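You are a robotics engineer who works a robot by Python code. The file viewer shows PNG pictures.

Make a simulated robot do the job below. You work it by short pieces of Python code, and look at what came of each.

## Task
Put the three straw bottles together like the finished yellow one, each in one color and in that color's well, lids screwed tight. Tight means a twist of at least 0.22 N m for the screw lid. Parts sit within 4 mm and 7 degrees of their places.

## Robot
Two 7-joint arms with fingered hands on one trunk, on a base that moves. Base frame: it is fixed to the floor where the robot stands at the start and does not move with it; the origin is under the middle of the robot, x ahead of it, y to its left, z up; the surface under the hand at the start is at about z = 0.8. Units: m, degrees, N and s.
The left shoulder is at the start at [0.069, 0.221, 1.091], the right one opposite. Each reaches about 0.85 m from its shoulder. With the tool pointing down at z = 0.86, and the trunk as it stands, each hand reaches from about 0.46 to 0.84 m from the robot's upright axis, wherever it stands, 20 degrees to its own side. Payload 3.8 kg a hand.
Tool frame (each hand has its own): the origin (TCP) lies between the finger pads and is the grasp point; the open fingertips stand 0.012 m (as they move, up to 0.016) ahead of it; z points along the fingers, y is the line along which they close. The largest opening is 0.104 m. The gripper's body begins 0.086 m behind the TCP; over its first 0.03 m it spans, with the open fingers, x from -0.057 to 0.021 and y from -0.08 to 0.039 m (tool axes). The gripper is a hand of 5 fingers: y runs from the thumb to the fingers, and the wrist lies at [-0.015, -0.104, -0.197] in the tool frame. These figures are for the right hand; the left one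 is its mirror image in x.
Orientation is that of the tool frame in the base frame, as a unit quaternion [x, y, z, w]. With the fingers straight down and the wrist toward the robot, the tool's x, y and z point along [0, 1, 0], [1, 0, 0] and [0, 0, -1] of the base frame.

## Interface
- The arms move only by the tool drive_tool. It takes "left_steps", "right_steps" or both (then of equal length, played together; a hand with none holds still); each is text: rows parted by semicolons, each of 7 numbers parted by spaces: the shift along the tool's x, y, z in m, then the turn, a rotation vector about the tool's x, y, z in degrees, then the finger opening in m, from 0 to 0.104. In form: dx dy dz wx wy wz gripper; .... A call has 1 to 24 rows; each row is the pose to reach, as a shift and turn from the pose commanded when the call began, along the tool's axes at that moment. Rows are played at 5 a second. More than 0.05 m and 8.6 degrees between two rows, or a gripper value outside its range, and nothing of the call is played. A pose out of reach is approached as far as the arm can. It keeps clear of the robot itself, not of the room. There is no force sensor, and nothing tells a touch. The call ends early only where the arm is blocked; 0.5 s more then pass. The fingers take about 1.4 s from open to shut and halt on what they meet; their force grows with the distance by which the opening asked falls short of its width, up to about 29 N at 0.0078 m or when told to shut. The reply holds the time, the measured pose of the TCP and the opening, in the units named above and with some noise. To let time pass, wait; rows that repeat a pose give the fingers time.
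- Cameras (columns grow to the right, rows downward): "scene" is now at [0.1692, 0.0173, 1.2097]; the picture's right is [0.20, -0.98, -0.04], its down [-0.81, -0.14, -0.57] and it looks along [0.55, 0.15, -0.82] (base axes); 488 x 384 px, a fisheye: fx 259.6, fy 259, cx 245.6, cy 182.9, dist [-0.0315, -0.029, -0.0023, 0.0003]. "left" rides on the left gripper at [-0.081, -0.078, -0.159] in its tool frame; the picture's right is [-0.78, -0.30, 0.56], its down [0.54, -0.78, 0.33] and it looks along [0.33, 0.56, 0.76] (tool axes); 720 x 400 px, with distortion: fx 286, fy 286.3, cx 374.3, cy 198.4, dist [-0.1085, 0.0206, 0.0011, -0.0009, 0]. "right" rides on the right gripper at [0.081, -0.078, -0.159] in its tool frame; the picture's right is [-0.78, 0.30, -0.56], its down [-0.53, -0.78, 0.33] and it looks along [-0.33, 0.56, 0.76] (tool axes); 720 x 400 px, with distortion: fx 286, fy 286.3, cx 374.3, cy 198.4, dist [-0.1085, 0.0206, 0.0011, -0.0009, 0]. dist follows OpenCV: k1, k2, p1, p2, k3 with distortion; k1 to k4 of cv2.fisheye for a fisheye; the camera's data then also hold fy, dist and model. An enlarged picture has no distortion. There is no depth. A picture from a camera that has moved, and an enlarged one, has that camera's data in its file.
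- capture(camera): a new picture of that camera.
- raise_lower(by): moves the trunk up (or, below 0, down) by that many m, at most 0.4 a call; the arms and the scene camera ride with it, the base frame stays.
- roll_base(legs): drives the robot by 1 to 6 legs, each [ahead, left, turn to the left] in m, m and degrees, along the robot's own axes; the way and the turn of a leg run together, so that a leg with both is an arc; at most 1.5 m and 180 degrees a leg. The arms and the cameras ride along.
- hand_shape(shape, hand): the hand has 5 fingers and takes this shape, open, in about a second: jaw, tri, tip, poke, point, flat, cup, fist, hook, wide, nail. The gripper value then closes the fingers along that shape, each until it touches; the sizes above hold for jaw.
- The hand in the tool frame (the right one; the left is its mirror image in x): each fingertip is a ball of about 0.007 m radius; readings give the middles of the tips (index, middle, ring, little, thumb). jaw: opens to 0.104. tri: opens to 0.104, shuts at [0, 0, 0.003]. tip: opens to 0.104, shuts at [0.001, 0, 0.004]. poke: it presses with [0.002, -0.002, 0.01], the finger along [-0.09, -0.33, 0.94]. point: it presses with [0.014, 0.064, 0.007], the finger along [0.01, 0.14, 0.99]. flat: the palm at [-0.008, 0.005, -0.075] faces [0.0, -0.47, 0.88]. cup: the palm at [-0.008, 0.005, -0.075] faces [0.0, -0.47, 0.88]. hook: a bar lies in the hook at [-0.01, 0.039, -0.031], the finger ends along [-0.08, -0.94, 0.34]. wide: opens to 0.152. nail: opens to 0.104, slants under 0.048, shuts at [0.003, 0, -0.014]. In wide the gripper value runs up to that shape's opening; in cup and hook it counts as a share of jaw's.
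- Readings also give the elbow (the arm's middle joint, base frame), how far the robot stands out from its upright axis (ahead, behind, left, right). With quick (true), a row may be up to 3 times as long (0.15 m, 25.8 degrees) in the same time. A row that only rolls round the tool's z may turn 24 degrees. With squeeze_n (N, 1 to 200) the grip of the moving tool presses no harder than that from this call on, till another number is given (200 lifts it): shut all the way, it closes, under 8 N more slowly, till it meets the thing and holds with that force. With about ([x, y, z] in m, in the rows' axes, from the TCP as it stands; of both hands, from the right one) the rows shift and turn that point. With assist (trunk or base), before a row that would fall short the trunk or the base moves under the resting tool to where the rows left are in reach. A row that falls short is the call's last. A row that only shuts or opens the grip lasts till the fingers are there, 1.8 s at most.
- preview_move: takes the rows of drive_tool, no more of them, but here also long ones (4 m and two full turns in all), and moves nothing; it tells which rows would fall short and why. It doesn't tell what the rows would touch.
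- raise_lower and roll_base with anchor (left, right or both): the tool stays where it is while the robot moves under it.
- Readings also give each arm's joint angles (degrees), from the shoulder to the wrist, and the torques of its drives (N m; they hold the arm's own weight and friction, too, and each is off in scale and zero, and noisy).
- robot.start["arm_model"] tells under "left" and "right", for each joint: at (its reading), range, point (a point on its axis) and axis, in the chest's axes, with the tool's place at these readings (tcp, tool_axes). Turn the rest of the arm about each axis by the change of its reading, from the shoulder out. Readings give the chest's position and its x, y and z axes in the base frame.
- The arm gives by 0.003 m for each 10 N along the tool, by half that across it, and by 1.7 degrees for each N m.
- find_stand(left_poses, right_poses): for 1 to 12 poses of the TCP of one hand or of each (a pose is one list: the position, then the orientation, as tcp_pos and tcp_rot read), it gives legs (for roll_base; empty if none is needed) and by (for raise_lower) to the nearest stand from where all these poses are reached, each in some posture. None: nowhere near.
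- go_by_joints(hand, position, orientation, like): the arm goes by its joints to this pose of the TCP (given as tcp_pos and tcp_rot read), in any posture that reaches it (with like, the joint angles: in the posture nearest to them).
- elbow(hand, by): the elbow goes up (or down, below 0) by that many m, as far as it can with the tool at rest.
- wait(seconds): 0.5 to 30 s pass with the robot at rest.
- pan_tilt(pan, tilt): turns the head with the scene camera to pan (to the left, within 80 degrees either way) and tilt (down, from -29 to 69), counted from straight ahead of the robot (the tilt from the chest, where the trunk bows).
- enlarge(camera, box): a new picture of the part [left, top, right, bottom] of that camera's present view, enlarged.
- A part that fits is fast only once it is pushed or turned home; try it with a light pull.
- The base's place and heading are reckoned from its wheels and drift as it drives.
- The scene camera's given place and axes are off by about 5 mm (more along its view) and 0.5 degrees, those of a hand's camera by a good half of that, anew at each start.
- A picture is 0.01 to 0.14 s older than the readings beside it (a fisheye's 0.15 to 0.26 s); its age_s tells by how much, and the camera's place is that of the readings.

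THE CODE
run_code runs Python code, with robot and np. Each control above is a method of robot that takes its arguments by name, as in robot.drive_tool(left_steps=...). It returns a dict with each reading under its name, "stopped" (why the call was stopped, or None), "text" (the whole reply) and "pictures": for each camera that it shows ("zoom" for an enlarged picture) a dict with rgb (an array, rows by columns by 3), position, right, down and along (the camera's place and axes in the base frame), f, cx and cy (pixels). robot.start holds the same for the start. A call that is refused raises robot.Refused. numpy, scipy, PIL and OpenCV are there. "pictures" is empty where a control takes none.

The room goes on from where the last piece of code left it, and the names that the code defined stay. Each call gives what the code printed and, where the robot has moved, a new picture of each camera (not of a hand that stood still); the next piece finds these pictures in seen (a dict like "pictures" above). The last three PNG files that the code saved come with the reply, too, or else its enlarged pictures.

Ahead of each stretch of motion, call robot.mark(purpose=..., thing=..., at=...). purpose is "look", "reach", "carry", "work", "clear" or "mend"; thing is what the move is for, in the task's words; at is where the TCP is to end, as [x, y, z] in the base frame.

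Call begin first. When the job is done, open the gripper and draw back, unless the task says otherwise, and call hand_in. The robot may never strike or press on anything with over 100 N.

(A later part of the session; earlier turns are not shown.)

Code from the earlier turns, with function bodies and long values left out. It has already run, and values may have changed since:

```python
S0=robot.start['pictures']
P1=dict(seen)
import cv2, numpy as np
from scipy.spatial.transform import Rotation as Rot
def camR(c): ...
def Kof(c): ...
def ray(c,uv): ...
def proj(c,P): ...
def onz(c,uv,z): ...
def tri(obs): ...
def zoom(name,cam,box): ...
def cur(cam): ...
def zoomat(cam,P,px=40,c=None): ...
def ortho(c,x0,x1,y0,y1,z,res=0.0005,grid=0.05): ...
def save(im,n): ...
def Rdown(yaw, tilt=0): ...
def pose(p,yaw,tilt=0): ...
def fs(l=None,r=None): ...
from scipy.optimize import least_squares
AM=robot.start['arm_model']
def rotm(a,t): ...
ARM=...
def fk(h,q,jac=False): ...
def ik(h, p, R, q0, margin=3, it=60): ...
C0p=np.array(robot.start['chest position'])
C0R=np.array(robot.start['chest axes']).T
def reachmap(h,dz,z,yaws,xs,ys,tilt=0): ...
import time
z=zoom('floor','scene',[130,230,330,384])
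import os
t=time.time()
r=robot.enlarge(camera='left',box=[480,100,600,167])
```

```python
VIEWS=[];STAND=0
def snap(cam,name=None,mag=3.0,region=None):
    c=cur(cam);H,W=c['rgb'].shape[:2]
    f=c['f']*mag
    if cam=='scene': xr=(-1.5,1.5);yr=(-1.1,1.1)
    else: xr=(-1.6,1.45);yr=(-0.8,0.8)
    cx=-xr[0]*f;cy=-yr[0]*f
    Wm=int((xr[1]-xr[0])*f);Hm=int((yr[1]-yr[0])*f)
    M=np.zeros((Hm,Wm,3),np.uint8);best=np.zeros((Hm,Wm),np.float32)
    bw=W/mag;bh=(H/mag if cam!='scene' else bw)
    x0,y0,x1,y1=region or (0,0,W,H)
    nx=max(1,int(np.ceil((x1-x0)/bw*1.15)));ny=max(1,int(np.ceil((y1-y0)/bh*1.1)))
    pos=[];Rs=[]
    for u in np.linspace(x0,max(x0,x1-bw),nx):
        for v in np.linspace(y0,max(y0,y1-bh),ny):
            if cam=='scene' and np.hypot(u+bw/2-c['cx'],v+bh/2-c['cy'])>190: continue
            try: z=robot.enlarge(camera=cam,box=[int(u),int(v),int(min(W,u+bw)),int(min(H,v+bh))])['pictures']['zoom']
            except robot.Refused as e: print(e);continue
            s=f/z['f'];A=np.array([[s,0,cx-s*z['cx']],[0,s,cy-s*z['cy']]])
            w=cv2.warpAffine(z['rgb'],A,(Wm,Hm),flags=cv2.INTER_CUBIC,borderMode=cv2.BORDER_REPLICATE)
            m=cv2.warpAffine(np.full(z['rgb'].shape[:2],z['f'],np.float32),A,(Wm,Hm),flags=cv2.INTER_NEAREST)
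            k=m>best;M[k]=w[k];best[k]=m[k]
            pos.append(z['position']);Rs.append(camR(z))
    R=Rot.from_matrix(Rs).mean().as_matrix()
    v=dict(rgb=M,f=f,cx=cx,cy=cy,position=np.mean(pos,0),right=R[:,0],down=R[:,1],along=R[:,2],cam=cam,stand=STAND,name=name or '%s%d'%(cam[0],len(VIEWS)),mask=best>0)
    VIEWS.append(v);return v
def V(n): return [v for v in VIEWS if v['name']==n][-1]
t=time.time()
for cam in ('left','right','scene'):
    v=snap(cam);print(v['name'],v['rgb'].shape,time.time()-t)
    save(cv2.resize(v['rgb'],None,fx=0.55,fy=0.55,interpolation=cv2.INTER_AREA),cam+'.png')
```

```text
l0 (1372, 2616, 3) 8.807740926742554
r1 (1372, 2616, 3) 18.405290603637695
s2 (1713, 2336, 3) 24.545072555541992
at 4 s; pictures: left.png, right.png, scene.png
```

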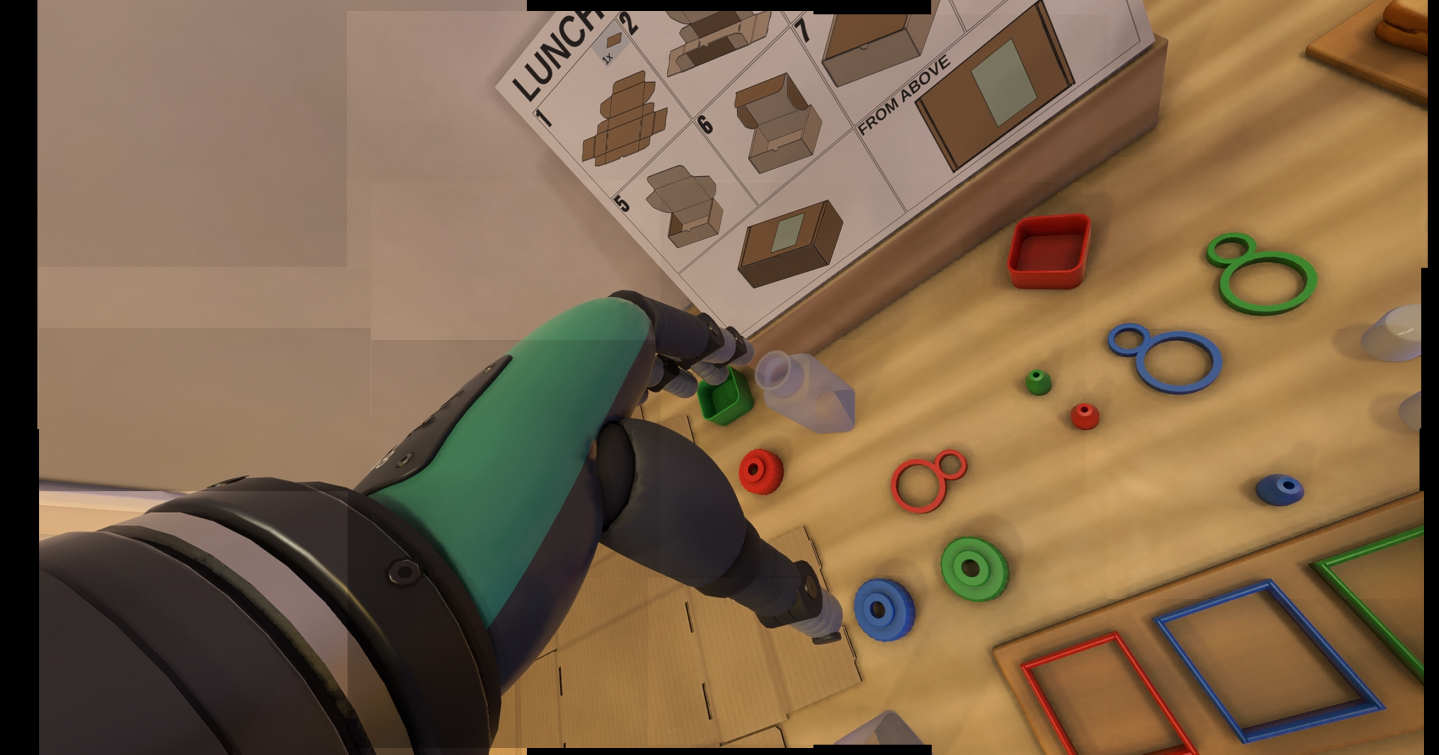

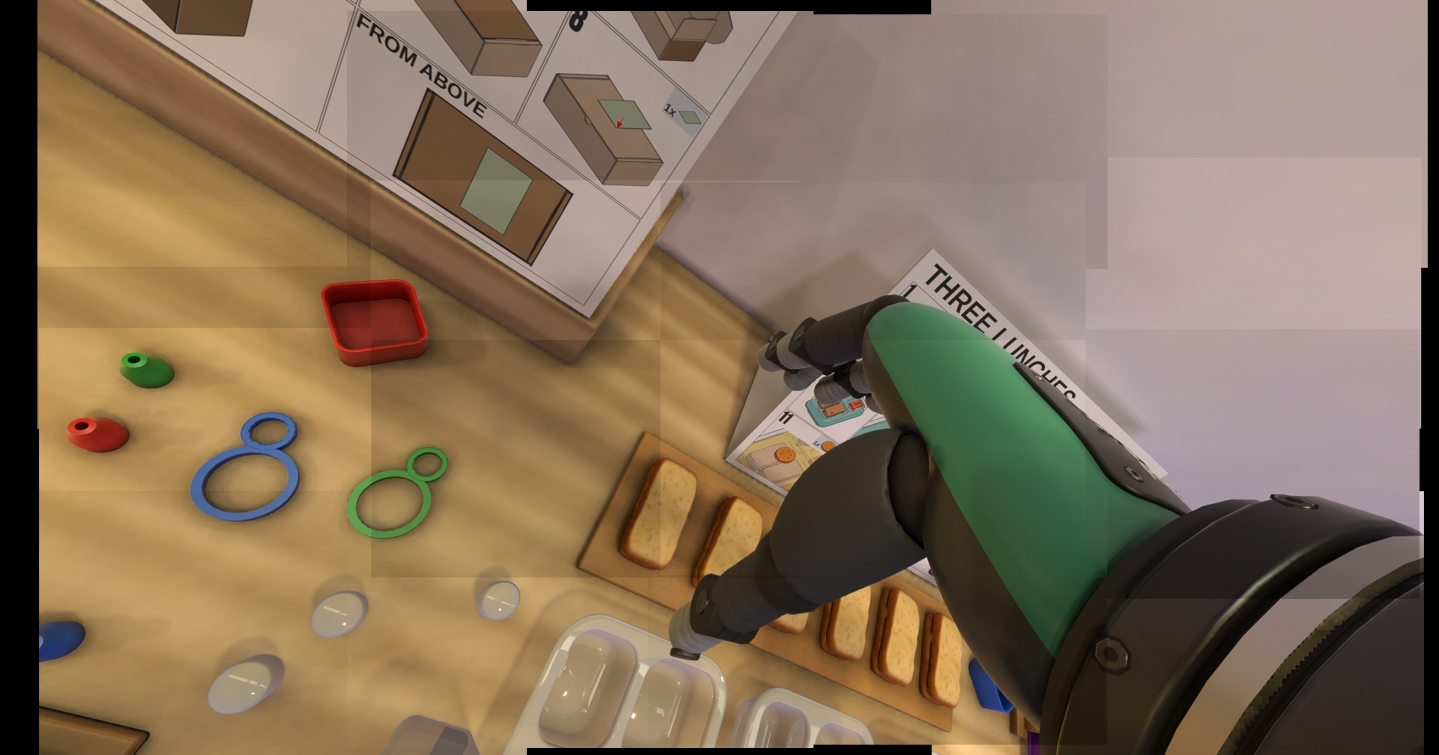

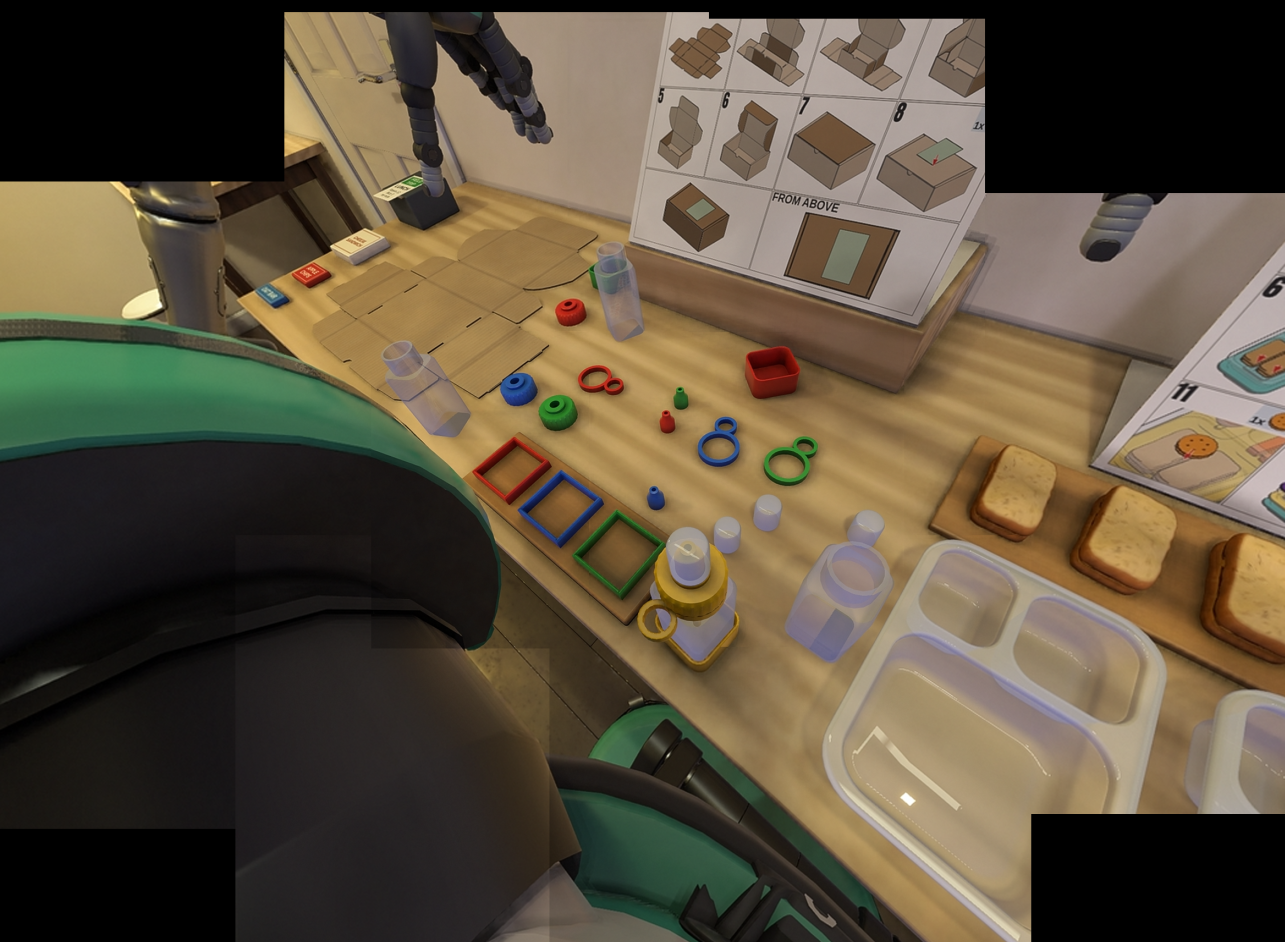

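```python
ST=r0=None
def show(r,keys=('stopped','clock','left_tcp_pos','left_tcp_rot','left_grip_width','right_tcp_pos','right_tcp_rot','right_grip_width','left_joint angles','right_joint angles','robot x, y, heading')):
    global ST
    ST=r
    print(' | '.join('%s: %s'%(k,r.get(k)) for k in keys))
robot.mark(purpose='reach', thing='blue boot and straw', at=[0.44,-0.44,1.094])
r=robot.pan_tilt(pan=-8, tilt=35)
r=robot.roll_base(legs=[[-0.03,-0.48,0]]);STAND=1
print(r['text']);ST=r
```

```text
clock: 8.7
left_tcp_pos: [0.3541, -0.0179, 1.0891]
left_tcp_rot: [0.702, 0.712, 0.0, 0.0]
left_grip_width: 0.1039
left_shape: jaw
left_fingertips: [[-0.006, 0.0579, 0.0034], [0.0106, 0.0593, 0.0038], [0.0284, 0.0601, 0.0001], [0.0429, 0.0569, -0.0191], [-0.0006, -0.0594, 0.0015]]
left_joint angles: [16.5, 71.0, 47.8, 114.7, 80.7, -109.1, 10.7]
left_joint torques: [7.69, 12.95, 5.2, 0.86, -0.2, 0.82, -0.13]
left_elbow: [0.0615, 0.023, 1.0186]
right_tcp_pos: [0.4461, -0.4366, 1.0945]
right_tcp_rot: [0.702, 0.712, 0.0, -0.001]
right_grip_width: 0.1036
right_shape: jaw
right_fingertips: [[0.0059, 0.0576, 0.0031], [-0.0108, 0.0592, 0.0044], [-0.0277, 0.059, 0.0002], [-0.0434, 0.0568, -0.0187], [-0.0002, -0.0589, 0.0017]]
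right_joint angles: [110.3, 14.7, -64.3, 102.0, -115.1, 111.2, -103.8]
right_joint torques: [16.22, 1.41, 5.11, -2.28, -0.66, -0.35, 0.13]
right_elbow: [0.3294, -0.7474, 1.1462]
trunk travel left (down, up): [-0.175, 0.281]
robot x, y, heading: [-0.0292, -0.4861, 0.7]
stands out: [0.549, 0.33, 0.567, 0.334]
chest position: [0.0044, -0.4838, 1.0991]
chest axes: [[0.9785, 0.013, -0.206], [-0.0132, 0.9999, 0.0006], [0.206, 0.0021, 0.9785]]
head pan, tilt: [-8.0, 34.9]
at 9 s; pictures: scene, right, left
```

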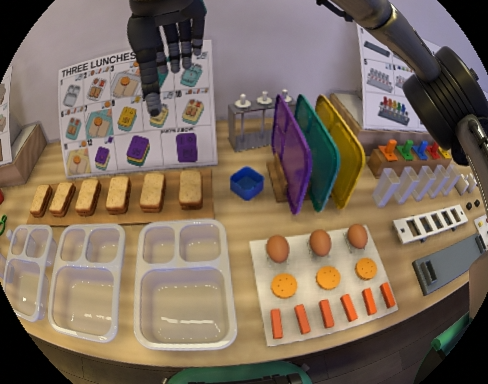

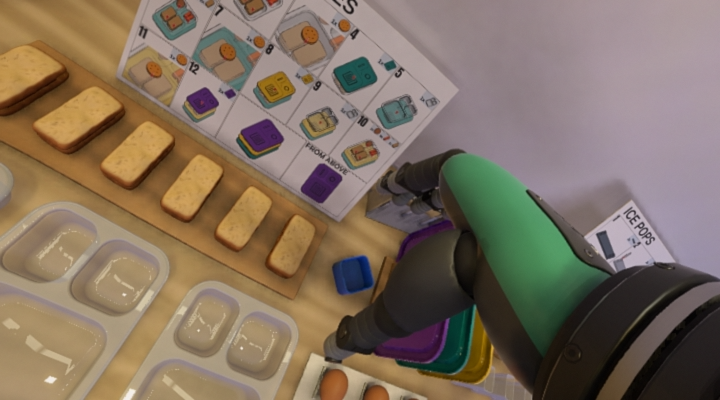

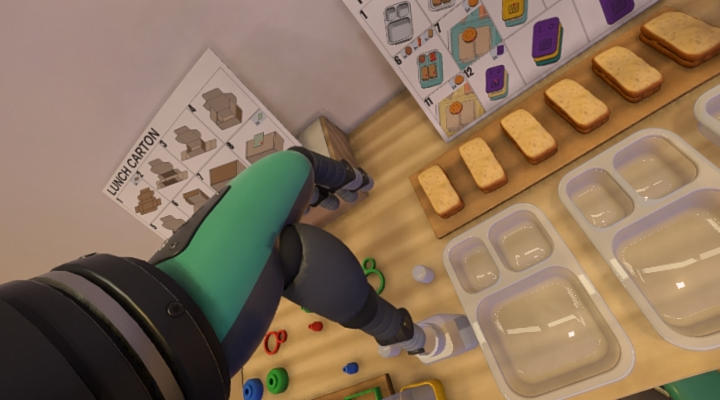

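```python
for cam in ('left','right','scene'):
    v=snap(cam);print(v['name'])
a=zoom('rack1','scene',[220,80,301,161]);save(cv2.resize(a['rgb'],None,fx=2,fy=2,interpolation=cv2.INTER_CUBIC),'a.png')
b=zoom('rack1r','right',[350,150,470,235]);save(b['rgb'],'b.png')
c=zoom('boot1','scene',[210,145,291,226]);save(c['rgb'],'c.png')
```

```text
l3
r4
s5
at 9 s; pictures: a.png, b.png, c.png
```

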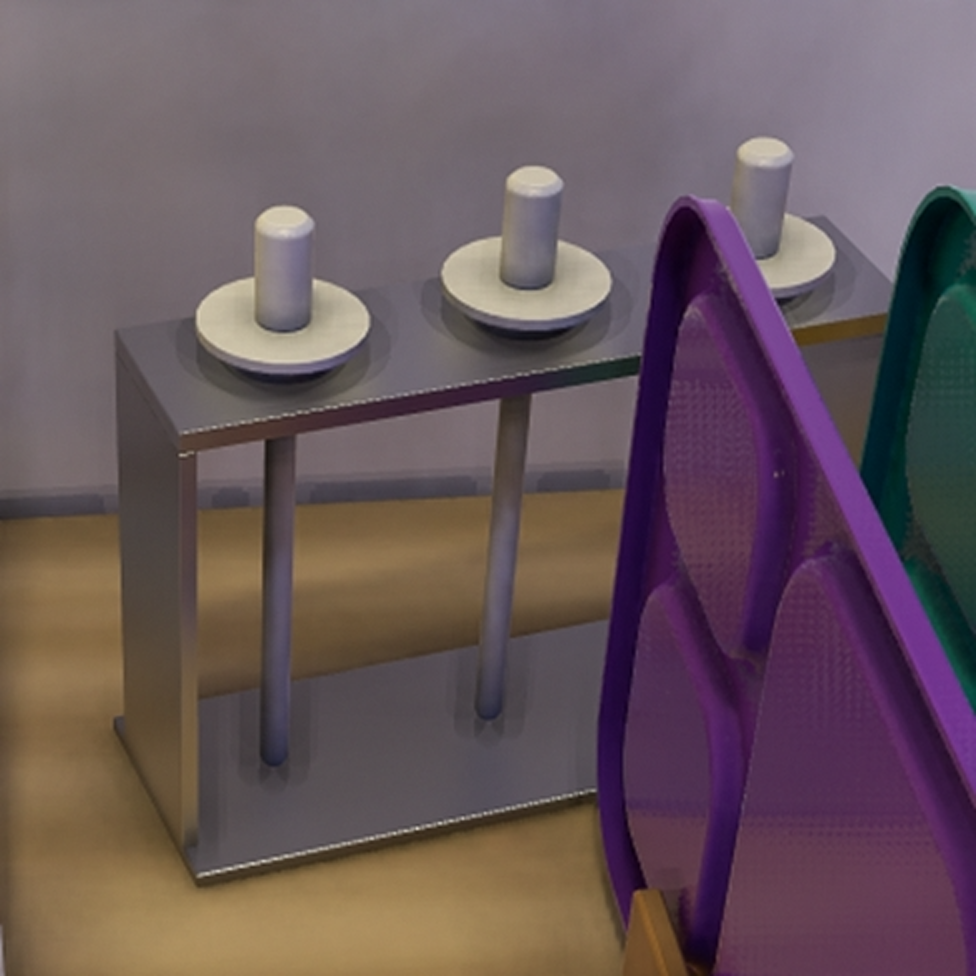

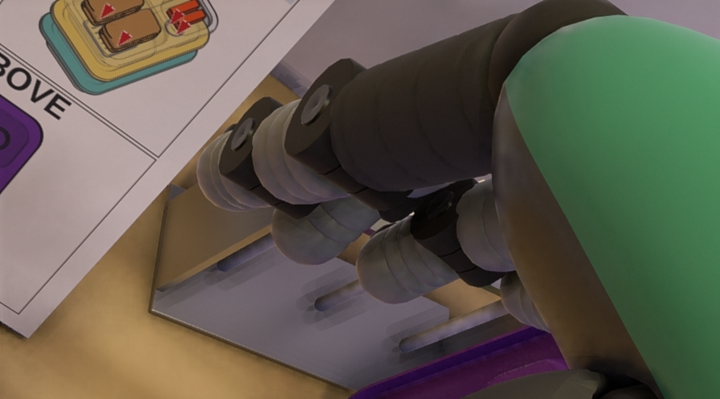

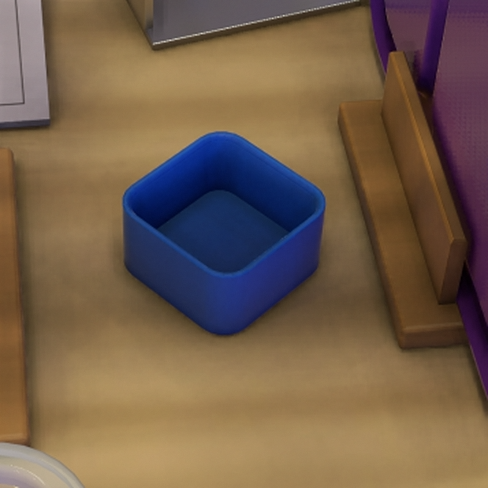

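```python
sift=cv2.SIFT_create(6000)
def feats(v):
    if 'kp' not in v:
        g=cv2.cvtColor(v['rgb'],cv2.COLOR_RGB2GRAY)
        k,d=sift.detectAndCompute(g,v['mask'].astype(np.uint8))
        v['kp']=np.array([p.pt for p in k]);v['de']=d
    return v['kp'],v['de']
def match(a,b,tol=0.012):
    ka,da=feats(a);kb,db=feats(b)
    m=cv2.BFMatcher().knnMatch(da,db,k=2)
    out=[]
    for x,y in m:
        if x.distance<0.75*y.distance:
            P,e=tri([(a,ka[x.queryIdx]),(b,kb[x.trainIdx])])
            if max(e)<tol/2 and P[2]>0.75 and P[0]>0.15:out.append(P)
    return np.array(out)
def ransac_plane(P,th=0.003):
    best=None;rng=np.random.default_rng(0)
    for _ in range(500):
        i=rng.choice(len(P),3,False);n=np.cross(P[i[1]]-P[i[0]],P[i[2]]-P[i[0]])
        if np.linalg.norm(n)<1e-6:continue
        n/=np.linalg.norm(n);k=np.abs((P-P[i[0]])@n)<th
        if best is None or k.sum()>best.sum():best=k
    Q=P[best];c=Q.mean(0);n=np.linalg.svd(Q-c)[2][2];n*=-np.sign(n[0])
    return c,n,Q
for a,b in (('l0','s2'),('r1','s2'),('l0','r1'),('r4','s5'),('l3','s5'),('l3','r4')):
    P=match(V(a),V(b))
    if len(P)>5:
        c,n,Q=ransac_plane(P);print(a,b,len(P),len(Q),c,n,Q.min(0),Q.max(0))
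```

```text
l0 s2 105 79 [0.6696 0.3492 1.008 ] [-0.8757 -0.032   0.4818] [0.6049 0.1914 0.8926] [0.7161 0.5283 1.098 ]
r1 s2 44 26 [ 0.6329 -0.0449  0.8724] [-0.8649 -0.0576  0.4986] [ 0.6063 -0.1413  0.8178] [0.6591 0.4271 0.9111]
l0 r1 32 19 [0.6486 0.2685 0.9551] [-0.833  -0.0472  0.5512] [0.6088 0.1856 0.8985] [0.6616 0.3927 0.9749]
r4 s5 258 238 [ 0.6666 -0.3057  0.9217] [-0.8788  0.0018  0.4772] [ 0.6043 -0.497   0.8096] [ 0.7362 -0.0929  1.0559]
l3 s5 55 55 [ 0.6485 -0.1788  0.8885] [-0.8729 -0.024   0.4874] [ 0.6065 -0.3367  0.8175] [ 0.7096 -0.0923  1.0033]
l3 r4 99 85 [ 0.6482 -0.2061  0.8705] [-0.8694 -0.0155  0.4938] [ 0.612  -0.3409  0.8099] [ 0.7083 -0.1029  0.9767]
at 9 s; pictures: none, as the robot has not moved
```

```python
CAL={c:np.zeros(6) for c in ('left','right','scene')}   # t(3, cam axes), rotvec(3, cam axes)
STD={0:np.zeros(3),1:np.zeros(3)}                        # world = Rz(yaw)*given + (x,y)
def Rz(a): return np.array([[np.cos(a),-np.sin(a),0],[np.sin(a),np.cos(a),0],[0,0,1.]])
def w_from_b(p,s=None):
    s=STD[STAND if s is None else s];return np.asarray(p)@Rz(s[2]).T+[s[0],s[1],0]
def b_from_w(p,s=None):
    s=STD[STAND if s is None else s];return (np.asarray(p)-[s[0],s[1],0])@Rz(s[2])
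def corr_pose(v,cal=None,std=None,dv=None):
    cal=CAL[v['cam']] if cal is None else cal;std=STD[v['stand']] if std is None else std
    if dv is None: dv=v.get('dv',np.zeros(6))
    R=Rot.from_matrix(camR(v)).as_matrix() if 'R0' not in v else v['R0'];v['R0']=R
    d=cal+dv
    p=v['position']+R@d[:3];R=R@Rot.from_rotvec(d[3:]).as_matrix()
    Z_=Rz(std[2]);return Z_@p+[std[0],std[1],0],Z_@R
def C(v):
    if isinstance(v,str):v=V(v)
    p,R=corr_pose(v);c={k:v[k] for k in v if k in('rgb','f','cx','cy','fy','dist','model','mask','name')}
    c.update(position=p,right=R[:,0],down=R[:,1],along=R[:,2]);return c
PL={}
def mkplane(name,c,n,yr,sr,res):
    n=np.array(n,float);n/=np.linalg.norm(n);u=np.array([0,-1.,0]);u-=n*(u@n);u/=np.linalg.norm(u);w=np.cross(u,n)
    c=np.array(c,float);o=c+u*(c[1]-yr[1])+w*sr[0]
    PL[name]=dict(o=o,u=u,w=w,n=n,res=res,W=int((yr[1]-yr[0])/res),H=int((sr[1]-sr[0])/res),ref=None,pts=None)
def plpt(pl,uv): uv=np.atleast_2d(uv);return pl['o']+uv[:,:1]*pl['res']*pl['u']+uv[:,1:]*pl['res']*pl['w']
def rect(v,pl):
    c=C(v);U,Wv=np.meshgrid(np.arange(pl['W']),np.arange(pl['H']))
    P=plpt(pl,np.c_[U.ravel(),Wv.ravel()]);uv=proj(c,P).astype(np.float32)
    uv[((P-c['position'])@c['along'])<0.03]=-100
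    mx=uv[:,0].reshape(U.shape);my=uv[:,1].reshape(U.shape)
    im=cv2.remap(c['rgb'],mx,my,cv2.INTER_CUBIC);m=cv2.remap(c['mask'].astype(np.uint8),mx,my,cv2.INTER_NEAREST)
    return im,m
mkplane('A',[0.6696,0.3492,1.008],[-0.876,0,0.482],(0.12,0.58),(-0.16,0.16),0.0005)
mkplane('B',[0.6666,-0.3057,0.9217],[-0.8788,0,0.4772],(-0.53,-0.05),(-0.2,0.15),0.0005)
print(PL['A']['w'])
a=np.hstack([rect(V(n),PL['A'])[0] for n in ('l0','s2')]);b=np.hstack([rect(V(n),PL['A'])[0] for n in ('r1','l3')])
save(cv2.resize(np.vstack([a,b]),None,fx=.7,fy=.7,interpolation=cv2.INTER_AREA),'a.png')
a=np.hstack([rect(V(n),PL['B'])[0] for n in ('r4','s5')]);b=np.hstack([rect(V(n),PL['B'])[0] for n in ('l3','s2')])
save(cv2.resize(np.vstack([a,b]),None,fx=.7,fy=.7,interpolation=cv2.INTER_AREA),'b.png')
```

```text
[-0.4821 -0.     -0.8761]
at 9 s; pictures: a.png, b.png
```

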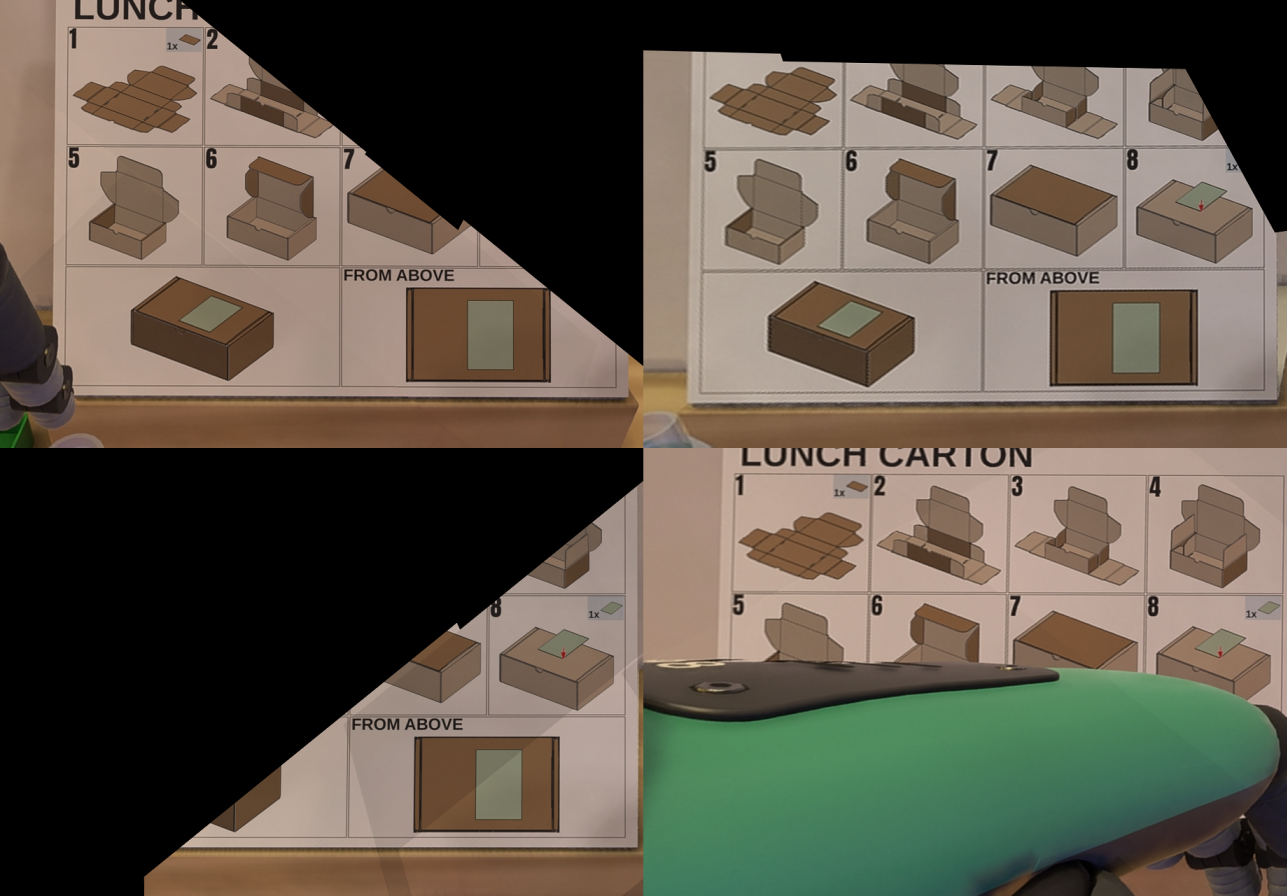

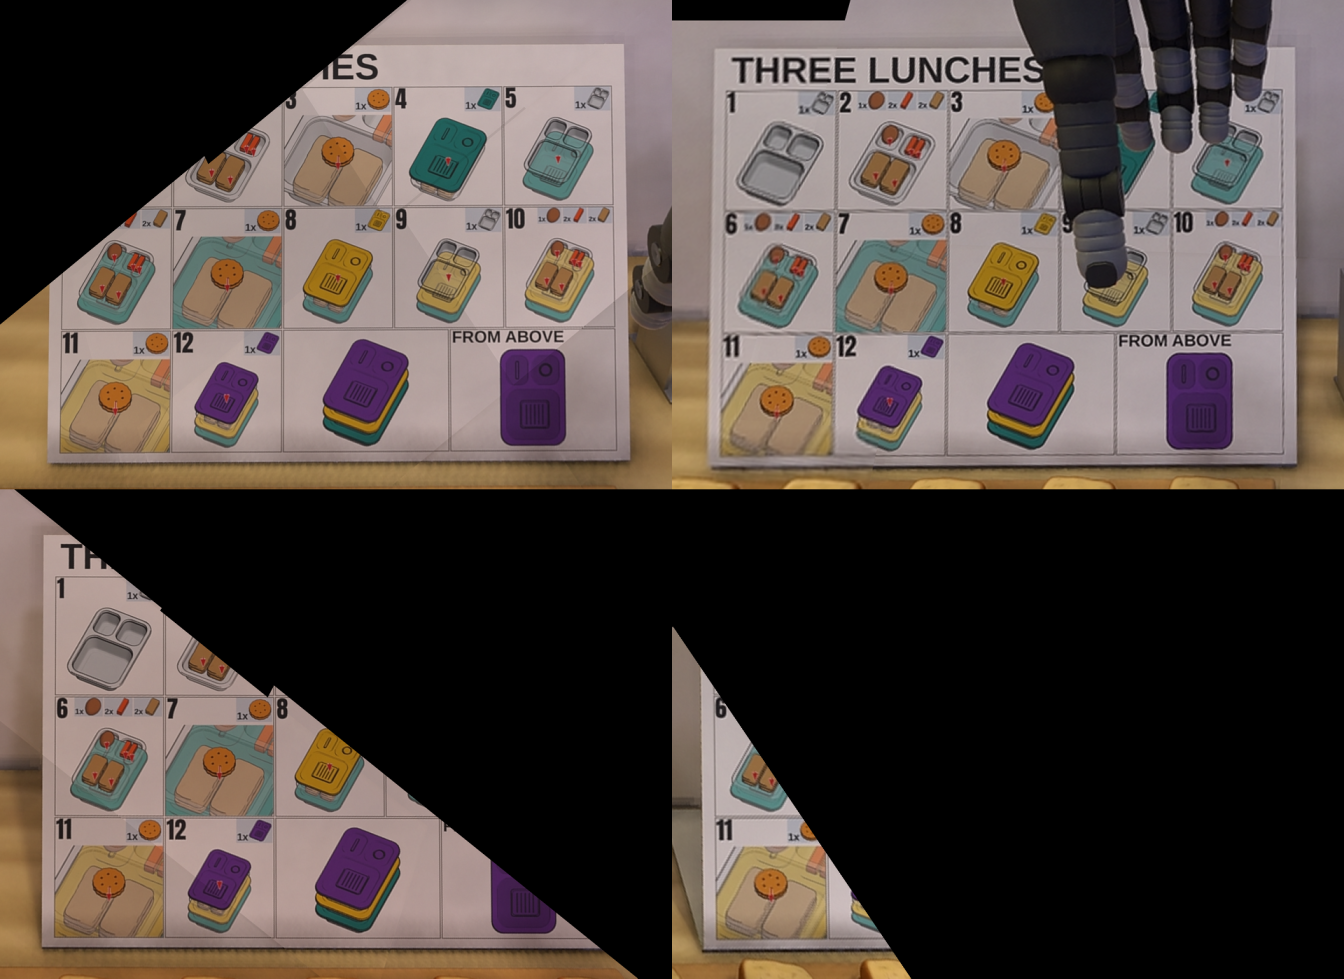

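```python
TR={}   # track id -> {view name: unit ray in camera axes}
def hp(im):
    g=cv2.cvtColor(im,cv2.COLOR_RGB2GRAY).astype(np.float32)
    return cv2.GaussianBlur(g,(0,0),1.0)
def setref(pn,vn,box):
    pl=PL[pn];im,m=rect(V(vn),pl);g=hp(im)
    mm=cv2.erode(m,np.ones((45,45),np.uint8));k=np.zeros_like(mm);k[box[1]:box[3],box[0]:box[2]]=1
    pts=cv2.goodFeaturesToTrack(g,110,0.05,28,mask=mm*k,blockSize=9).reshape(-1,2).round().astype(int)
    pl.update(ref=g,pts=pts,refim=im,refkd=sift.detectAndCompute(g.astype(np.uint8),mm*k))
def camray(v,P):
    c=C(v);d=(np.atleast_2d(P)-c['position'])@camR(c);return d/np.linalg.norm(d,axis=1)[:,None]
def addplane(v,pn,h=17):
    pl=PL[pn];im,m=rect(v,pl)
    if m.mean()<0.03:return 0
    g=hp(im);k,d=sift.detectAndCompute(g.astype(np.uint8),m)
    if d is None or len(k)<8:return 0
    kr,dr=pl['refkd'];ms=[x for x,y in cv2.BFMatcher().knnMatch(dr,d,k=2) if x.distance<0.8*y.distance]
    a=np.float32([kr[x.queryIdx].pt for x in ms]).reshape(-1,2);b=np.float32([k[x.trainIdx].pt for x in ms]).reshape(-1,2)
    ok=np.linalg.norm(a-b,axis=1)<110;a=a[ok];b=b[ok]
    if len(a)<6:return 0
    A,inl=cv2.estimateAffine2D(a,b,ransacReprojThreshold=4)
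    if A is None or inl.sum()<6:return 0
    gw=cv2.warpAffine(g,A,(pl['W'],pl['H']),flags=cv2.INTER_CUBIC|cv2.WARP_INVERSE_MAP);mw=cv2.warpAffine(m,A,(pl['W'],pl['H']),flags=cv2.INTER_NEAREST|cv2.WARP_INVERSE_MAP)
    n=0;s=7
    for i,(x,y) in enumerate(pl['pts']):
        TR.get((pn,i),{}).pop(v['name'],None)
        if x-h-s<0 or y-h-s<0 or x+h+s>=pl['W'] or y+h+s>=pl['H'] or mw[y-h-3:y+h+4,x-h-3:x+h+4].min()==0:continue
        r=cv2.matchTemplate(gw[y-h-s:y+h+s+1,x-h-s:x+h+s+1],pl['ref'][y-h:y+h+1,x-h:x+h+1],cv2.TM_CCOEFF_NORMED)
        j,k_=np.unravel_index(r.argmax(),r.shape)
        if r.max()<0.88 or j in(0,2*s) or k_ in(0,2*s):continue
        gx=(r[j,k_+1]-r[j,k_-1])/2;gy=(r[j+1,k_]-r[j-1,k_])/2
        Hh=np.array([[r[j,k_+1]+r[j,k_-1]-2*r[j,k_],0],[0,r[j+1,k_]+r[j-1,k_]-2*r[j,k_]]]);Hh[0,1]=Hh[1,0]=(r[j+1,k_+1]+r[j-1,k_-1]-r[j+1,k_-1]-r[j-1,k_+1])/4
        dd=-np.linalg.solve(Hh,[gx,gy])
        if np.abs(dd).max()>1:continue
        p=A@np.array([x+k_-s+dd[0],y+j-s+dd[1],1])
        TR.setdefault((pn,i),{})[v['name']]=camray(v,plpt(pl,p))[0];n+=1
    return n
LM={}
def BA(names=None,freecal=True,verbose=True,sig=0.0007):
    tr={k:{n:d for n,d in t.items() if names is None or n in names} for k,t in TR.items()};tr={k:t for k,t in tr.items() if len(t)>=2}
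    keys=list(tr);vn=sorted({n for t in tr.values() for n in t},key=lambda n:int(n[1:]));vs=[V(n) for n in vn];vi={n:i for i,n in enumerate(vn)}
    ti=np.array([i for i,k in enumerate(keys) for n in tr[k]]);oi=np.array([vi[n] for k in keys for n in tr[k]]);D=np.array([d for k in keys for d in tr[k].values()])
    e1=np.cross(D,[0,1,0]);e1/=np.linalg.norm(e1,axis=1)[:,None];e2=np.cross(D,e1)
    cams=['left','right','scene'];sts=sorted({v['stand'] for v in vs}-{0})
    pidx={p:np.array([i for i,k in enumerate(keys) if k[0]==p]) for p in PL}
    w=np.ones(len(D))
    def unpack(x):
        cal={c:x[6*i:6*i+6] for i,c in enumerate(cams)};std={0:np.zeros(3)};std.update({s:x[18+3*i:21+3*i] for i,s in enumerate(sts)})
        return cal,std,x[18+3*len(sts):].reshape(-1,6)
    def res(x,full=False):
        cal,std,dv=unpack(x)
        ps=[corr_pose(v,cal[v['cam']],std[v['stand']],dv[i]) for i,v in enumerate(vs)]
        p=np.array([a for a,b in ps])[oi];R=np.array([b for a,b in ps])[oi]
        d=np.einsum('nij,nj->ni',R,D);M=(np.eye(3)-d[:,:,None]*d[:,None,:])*(w**2)[:,None,None]
        A=np.zeros((len(keys),3,3));b=np.zeros((len(keys),3));np.add.at(A,ti,M/dist2[:,None,None]);np.add.at(b,ti,np.einsum('nij,nj->ni',M,p)/dist2[:,None])
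        X=np.linalg.solve(A+1e-9*np.eye(3),b[:,:,None])[:,:,0]
        q=np.einsum('nji,nj->ni',R,X[ti]-p);dn=np.linalg.norm(q,axis=1);q/=dn[:,None]
        r=np.c_[(q*e1).sum(1),(q*e2).sum(1)]
        if full:return r,X,dn
        pr=[cal[c]/([.003]*3+[.0055]*3 if c!='scene' else [.005,.005,.008]+[.009]*3) for c in cams]+[std[s]/[.03,.03,.04] for s in sts]+[(dv/([.0003]*3+[.0006]*3)).ravel()]
        return np.concatenate([(r*w[:,None]).ravel()/sig]+pr)
    x=np.concatenate([CAL[c] for c in cams]+[STD[s] for s in sts]+[v.get('dv',np.zeros(6)) for v in vs])
    dist2=np.full(len(D),0.3)
    for it in range(4):
        x=least_squares(res,x,x_scale=0.001,method='lm',max_nfev=6*len(x)).x
        r,X,dn=res(x,True);dist2=dn**2;e=np.linalg.norm(r,axis=1);w=1/np.sqrt(1+(e/(1.5*sig))**2)
    cal,std,dv=unpack(x);CAL.update({c:cal[c].copy() for c in cal});STD.update({s:std[s].copy() for s in std})
    for v,d in zip(vs,dv):v['dv']=d.copy()
    LM.update({k:X[i] for i,k in enumerate(keys) if len(tr[k])>=3})
    if verbose:
        for c in cams:print(c,'t mm',CAL[c][:3]*1e3,'r deg',np.degrees(CAL[c][3:]))
        for s in sts:print('stand',s,STD[s][:2]*1e3,np.degrees(STD[s][2]))
        for i,n in enumerate(vn):print(n,(oi==i).sum(),'med mrad %.2f'%(1e3*np.median(e[oi==i])),np.round(dv[i][:3]*1e3,2),np.round(np.degrees(dv[i][3:]),3))
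setref('A','s2',(90,30,895,565));setref('B','r4',(70,60,895,660))
for v in VIEWS:print(v['name'],addplane(v,'A'),addplane(v,'B'))
t=time.time();BA();print(time.time()-t)
```

```text
l0 56 0
r1 28 8
s2 84 7
l3 45 32
r4 0 88
s5 0 69
left t mm [-1.4725  0.4252 -2.3994] r deg [-0.1349  0.1692 -0.0918]
right t mm [0.3393 0.4789 1.5415] r deg [0.2871 0.0475 0.2409]
scene t mm [2.5126 2.1288 4.3461] r deg [0.3537 0.2139 0.3226]
stand 1 [-0.1572  4.8346] -0.17965342114185218
l0 56 med mrad 0.03 [-0.    0.03 -0.11] [ 0.004 -0.003  0.017]
r1 36 med mrad 0.08 [ 0.04 -0.11 -0.03] [ 0.018  0.012 -0.018]
s2 91 med mrad 0.05 [0.03 0.05 0.06] [-0.008  0.003  0.015]
l3 77 med mrad 0.06 [-0.01 -0.03  0.09] [-0.005  0.005 -0.018]
r4 69 med mrad 0.04 [-0.04  0.11  0.05] [-0.014 -0.011  0.021]
s5 69 med mrad 0.04 [-0.02 -0.04 -0.05] [ 0.009 -0.002 -0.013]
0.2974262237548828
at 9 s; pictures: none, as the robot has not moved
```

```python
def zat(cam,Pw,px=34):
    # sharp picture about a world point; returns a view
    c=cur(cam);c=dict(c,cam=cam,stand=STAND);cc=C(c)
    u,v=proj(cc,Pw);H,W=c['rgb'].shape[:2]
    ax=px*1.8 if cam!='scene' else px*1.2;ay=px if cam!='scene' else ax
    u=np.clip(u,ax,W-ax);v=np.clip(v,ay,H-ay)
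    z=robot.enlarge(camera=cam,box=[int(round(b)) for b in (u-ax,v-ay,u+ax,v+ay)])['pictures']['zoom']
    z=dict(z,cam=cam,stand=STAND,name='z'+cam[0]);z['position']=(z['position']+c['position'])/2
    return z
def circ(c,r,z,a0=0,a1=360,n=None):
    a=np.radians(np.linspace(a0,a1,n or max(6,int(abs(a1-a0)/6))));return np.c_[c[0]+r*np.cos(a),c[1]+r*np.sin(a),np.full(len(a),z)]
def az(c,cam): return np.degrees(np.arctan2(cam['position'][1]-c[1],cam['position'][0]-c[0]))
def near(c,r,z,cam,h=75): a=az(c,cam);return circ(c,r,z,a-h,a+h,25)
def far(c,r,z,cam,h=75): a=az(c,cam)+180;return circ(c,r,z,a-h,a+h,25)
def sil(c,r,z0,z1,cam):
    a=np.radians(az(c,cam));d=np.hypot(*(cam['position'][:2]-np.array(c[:2])));b=np.arccos(min(1,r/d))
    return [np.c_[np.full(10,c[0]+r*np.cos(a+s*b)),np.full(10,c[1]+r*np.sin(a+s*b)),np.linspace(z0,z1,10)] for s in(1,-1)]
def rsq(c,yaw,h,rc,z):
    P=[]
    for k in range(4):
        s=np.linspace(-(h-rc),h-rc,14)[:-1];a=np.linspace(0,np.pi/2,6)[:-1]
        Q=np.vstack([np.c_[np.full(len(s),h),s],np.c_[h-rc+rc*np.cos(a),h-rc+rc*np.sin(a)]])
        P.append(Q@Rz(np.radians(yaw+90*k))[:2,:2].T)
    P=np.vstack(P)+c[:2];return np.c_[P,np.full(len(P),z)]
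def facing(P,cam,th=0.15,sgn=1):
    t=np.roll(P,-1,0)-np.roll(P,1,0);n=np.c_[t[:,1],-t[:,0]];n/=np.linalg.norm(n,axis=1)[:,None]
    d=cam['position'][:2]-P[:,:2];d/=np.linalg.norm(d,axis=1)[:,None]
    return (P,sgn*(n*d).sum(1)>th)
def _cur(cs):
    o=[]
    for k in cs:
        o.append(k if isinstance(k,tuple) else (k,np.ones(len(k),bool)))
    return o
def overlay(c,curves,pad=25,size=480,pts=None,box=None):
    cs=_cur(curves);uv=np.vstack([proj(c,P).reshape(-1,2) for P,m in cs])
    lo=uv.min(0);hi=uv.max(0);m_=(lo+hi)/2;h=(hi-lo).max()/2*(1+pad/100)
    s=size/(2*h);A=np.array([[s,0,size/2-s*m_[0]],[0,s,size/2-s*m_[1]]])
    im=cv2.warpAffine(np.ascontiguousarray(c['rgb']),A,(size,size),flags=cv2.INTER_CUBIC)
    for P,m in cs:
        for p in proj(c,P).reshape(-1,2)[m]:
            q=A@np.r_[p,1];cv2.circle(im,(int(round(q[0]*8)),int(round(q[1]*8))),9,(0,255,255),-1,cv2.LINE_AA,3)
    cv2.putText(im,c.get('name',''),(4,14),0,0.5,(255,255,255))
    return im
def sheet(ims,name='a.png',cols=3):
    while len(ims)%cols and len(ims)>cols: ims=ims+[np.zeros_like(ims[0])]
    save(np.vstack([np.hstack(ims[i:i+cols]) for i in range(0,len(ims),cols)]),name)
def fit(views,model,p,free,rng=(3,2,1.2,0.7,0.5),prior=None,name='a.png',quiet=False,size=480,pad=25):
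    p=dict(p);cams=[C(v) for v in views];p0=dict(p)
    for R_ in rng:
        obs=[]
        for c in cams:
            im=c['rgb'];o=[]
            for P,m in _cur(model(p,c)):
                uv=proj(c,P);t=np.gradient(uv,axis=0);t/=np.linalg.norm(t,axis=1)[:,None]+1e-9;n=np.c_[-t[:,1],t[:,0]]
                sc=c['f']/((P.mean(0)-c['position'])@c['along'])*1e-3
                k=max(R_*sc,1.5);s=np.arange(-k-3,k+3.01,0.25)
                prof=0
                for dt in(-1.5,0,1.5):
                    g=uv[:,None,:]+s[None,:,None]*n[:,None,:]+dt*t[:,None,:]
                    prof=prof+cv2.remap(im,g[...,0].astype(np.float32),g[...,1].astype(np.float32),cv2.INTER_CUBIC,borderMode=cv2.BORDER_REPLICATE).astype(np.float32)/3
                from scipy.ndimage import gaussian_filter1d as gf
                G=np.linalg.norm(gf(prof,3.5,axis=1,order=1),axis=2)*4
                lm=(G>=np.roll(G,1,1))&(G>=np.roll(G,-1,1))&(np.abs(s)<=k)
                Sg=np.sqrt(G)*lm*np.exp(-0.5*(s/k)**2*1.5);j=Sg.argmax(1);gm=G[np.arange(len(j)),j]
                ok=m&(Sg.max(1)>0)&(gm>1.0)&(uv[:,0]>3)&(uv[:,1]>3)&(uv[:,0]<im.shape[1]-3)&(uv[:,1]<im.shape[0]-3)
                o.append((uv+s[j][:,None]*n,n,ok*np.minimum(1,gm/5)/sc))
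            obs.append(o)
        def res(x):
            q=dict(p);q.update(zip(free,x));r=[]
            for c,o in zip(cams,obs):
                for (P,m),(e,n,w) in zip(_cur(model(q,c)),o): r.append(((proj(c,P)-e)*n).sum(1)*w)
            if prior:r.append(np.array([(q[k]-p0[k])/s for k,s in prior.items()]))
            return np.concatenate(r)
        x0=np.array([p[k] for k in free]);xs=np.array([1. if 'yaw' in k or k.startswith('t') else 1e-3 for k in free])
        sol=least_squares(lambda y:res(x0+y*xs),np.zeros(len(free)),loss='cauchy',f_scale=max(0.15,R_/4),diff_step=None,max_nfev=30)
        p.update(zip(free,map(float,x0+sol.x*xs)))
    r=sol.fun[sol.fun!=0]
    if not quiet:print({k:round(p[k],4) for k in free},'n',len(r),'med mm %.2f'%np.median(np.abs(r)))
    p['_ims']=[overlay(c,model(p,c),size=size,pad=pad) for c in cams]
    if name:sheet(list(p['_ims']),name)
    return p
def m_boot(p,c):
    xy=np.array([p['x'],p['y']]);zt=p['z']+p['H']
    return [rsq(xy,p['yaw'],p['h'],p['rc'],zt),rsq(xy,p['yaw'],p['hi'],p['rc']-(p['h']-p['hi']),zt),facing(rsq(xy,p['yaw'],p['h'],p['rc'],p['z']),c,0.3)]
bootR=fit(['l0','r1','s2'],m_boot,dict(x=.552,y=.255,z=.8,H=.035,yaw=42,h=.029,hi=.0265,rc=.008),['x','y','z','H','yaw','h','hi','rc'],rng=(5,4,3,2,1.2,.7,.5))
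def m_ring(p,c):
    xy=np.array([p['x'],p['y']]);zt=p['z']+p['H'];a=p['yaw'];l=xy+p['d']*np.array([np.cos(np.radians(a)),np.sin(np.radians(a))])
    return [circ(xy,p['ro'],zt,a+25,a+335),circ(xy,p['ri'],zt),circ(l,p['lo'],zt,a-135,a+135),circ(l,p['li'],zt),near(xy,p['ro'],p['z'],c,50),far(xy,p['ri'],p['z'],c,50)]
ringB=fit(['l0','r1','s2'],m_ring,dict(x=.419,y=.243,z=.8,H=.005,yaw=20,ro=.0245,ri=.02,d=.035,lo=.0135,li=.0095),['x','y','z','H','yaw','ro','ri','d','lo','li'],name='b.png')
```

```text
{'x': 0.5541, 'y': 0.2545, 'z': 0.7979, 'H': 0.0309, 'yaw': 47.656, 'h': 0.029, 'hi': 0.029, 'rc': 0.0115} n 499 med mm 0.10
{'x': 0.42, 'y': 0.2431, 'z': 0.7965, 'H': 0.0078, 'yaw': 20.649, 'ro': 0.0246, 'ri': 0.0199, 'd': 0.0352, 'lo': 0.0135, 'li': 0.0094} n 787 med mm 0.11
at 9 s; pictures: a.png, b.png
```

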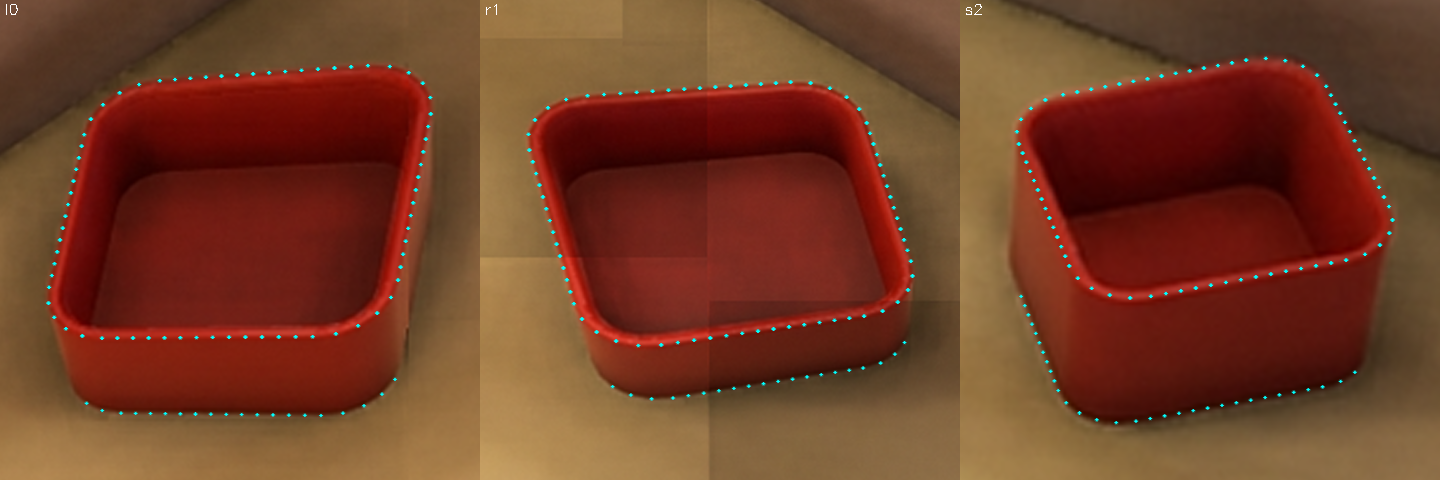

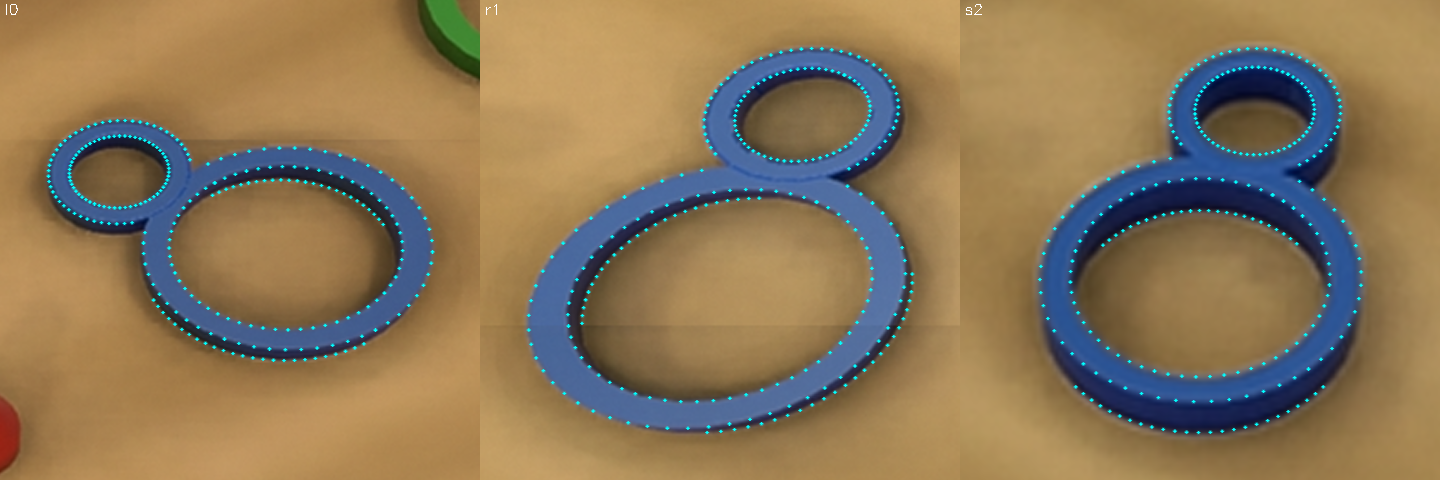

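```python
def addlm(key,views,model,p,rng=(1.5,0.8,0.5)):
    for n in views:
        v=V(n) if isinstance(n,str) else n
        q=fit([v],model,p,['x','y'],rng=rng,name=None,quiet=True)
        TR.setdefault(('obj',key),{})[v['name']]=camray(v,[q['x'],q['y'],q['z']+q.get('H',0)])[0]
        print(key,v['name'],'%.2f %.2f'%((q['x']-p['x'])*1e3,(q['y']-p['y'])*1e3),end='; ')
    print()
XYZ=['x','y','z']
ringG=fit(['l0','r1','s2'],m_ring,dict(ringB,x=.441,y=.166,yaw=-6),XYZ+['yaw'],name=None)
ringR=fit(['l0','s2'],m_ring,dict(ringB,x=.428,y=.46,yaw=-85),XYZ+['yaw'],name=None)
def m_lid(p,c):
    xy=np.array([p['x'],p['y']]);zt=p['z']+p['H']
    return [circ(xy,p['rh'],zt),circ(xy,p['rb'],zt),far(xy,p['rt'],p['z']+p['H1'],c,60),near(xy,p['r'],p['z'],c,70)]+sil(xy,p['r'],p['z']+0.003,p['z']+p['H1']-0.004,c)
lidG=fit(['l0','s2'],m_lid,dict(x=.347,y=.452,z=.797,H=.027,H1=.022,rh=.0065,rb=.0135,rt=.023,r=.025),XYZ+['H','H1','rh','rb','rt','r'],name=None,rng=(4,3,2,1.2,.7,.5))
lidB=fit(['l0','s2'],m_lid,dict(lidG,x=.347,y=.535),XYZ,name=None,rng=(4,3,2,1.2,.7,.5))
lidR=fit(['l0','s2'],m_lid,dict(lidG,x=.519,y=.603),XYZ,name=None,rng=(4,3,2,1.2,.7,.5))
sheet(lidG['_ims']+lidB['_ims']+lidR['_ims'],'a.png')
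def m_spout(p,c):
    xy=np.array([p['x'],p['y']]);zt=p['z']+p['H']
    return [circ(xy,p['rh'],zt,n=30),circ(xy,p['rt'],zt,n=30),near(xy,p['r'],p['z'],c,70)]+sil(xy,p['r'],p['z']+0.002,p['z']+0.012,c)
spG=fit(['l0','r1','s2'],m_spout,dict(x=.455,y=.328,z=.797,H=.028,rh=.0025,rt=.005,r=.009),XYZ+['H','rh','rt','r'],name=None)
spR=fit(['l0','r1','s2'],m_spout,dict(spG,x=.413,y=.316),XYZ,name=None)
spB=fit(['l0','s2'],m_spout,dict(spG,x=.318,y=.255),XYZ,name=None)
sheet(spG['_ims']+spR['_ims']+spB['_ims'],'b.png')
def m_well(p,c):
    xy=np.array([p['x'],p['y']]);zt=p['z']+p['H']
    return [facing(rsq(xy,p['yaw'],p['h'],0.0005,zt),c,0.2,-1),facing(rsq(xy,p['yaw'],p['hi'],0.0005,zt),c,0.2),facing(rsq(xy,p['yaw'],p['h'],0.0005,p['z']),c,0.3),facing(rsq(xy,p['yaw'],p['hi'],0.0005,p['z']),c,0.3,-1)]
wB=fit(['l0','s2'],m_well,dict(x=.246,y=.334,z=.803,H=.014,yaw=0,h=.035,hi=.031),XYZ+['H','yaw','h','hi'],name=None)
wR=fit(['l0','s2'],m_well,dict(wB,x=.246,y=.424),XYZ+['yaw'],name=None)
wG=fit(['l0','s2'],m_well,dict(wB,x=.246,y=.244),XYZ+['yaw'],name=None)
sheet(wB['_ims']+wR['_ims']+wG['_ims'],'c.png')
```

```text
{'x': 0.4418, 'y': 0.166, 'z': 0.7963, 'yaw': -5.6934} n 789 med mm 0.11
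{'x': 0.4263, 'y': 0.462, 'z': 0.7965, 'yaw': -84.4054} n 530 med mm 0.01
{'x': 0.3459, 'y': 0.4528, 'z': 0.7965, 'H': 0.0255, 'H1': 0.0188, 'rh': 0.0067, 'rb': 0.0125, 'rt': 0.0242, 'r': 0.0247} n 352 med mm 0.04
{'x': 0.3448, 'y': 0.5386, 'z': 0.7967} n 358 med mm 0.11
{'x': 0.52, 'y': 0.6044, 'z': 0.7954} n 242 med mm 0.40
{'x': 0.4563, 'y': 0.3281, 'z': 0.7965, 'H': 0.0274, 'rh': 0.0023, 'rt': 0.005, 'r': 0.0094} n 310 med mm 0.10
{'x': 0.414, 'y': 0.317, 'z': 0.7964} n 311 med mm 0.10
{'x': 0.3185, 'y': 0.2563, 'z': 0.7958} n 207 med mm 0.09
{'x': 0.2449, 'y': 0.3337, 'z': 0.8054, 'H': 0.0109, 'yaw': 0.002, 'h': 0.0347, 'hi': 0.0298} n 199 med mm 0.17
{'x': 0.245, 'y': 0.4243, 'z': 0.806, 'yaw': -0.0305} n 162 med mm 0.20
{'x': 0.2447, 'y': 0.2436, 'z': 0.8028, 'yaw': 0.0898} n 161 med mm 0.26
at 9 s; pictures: a.png, b.png, c.png
```

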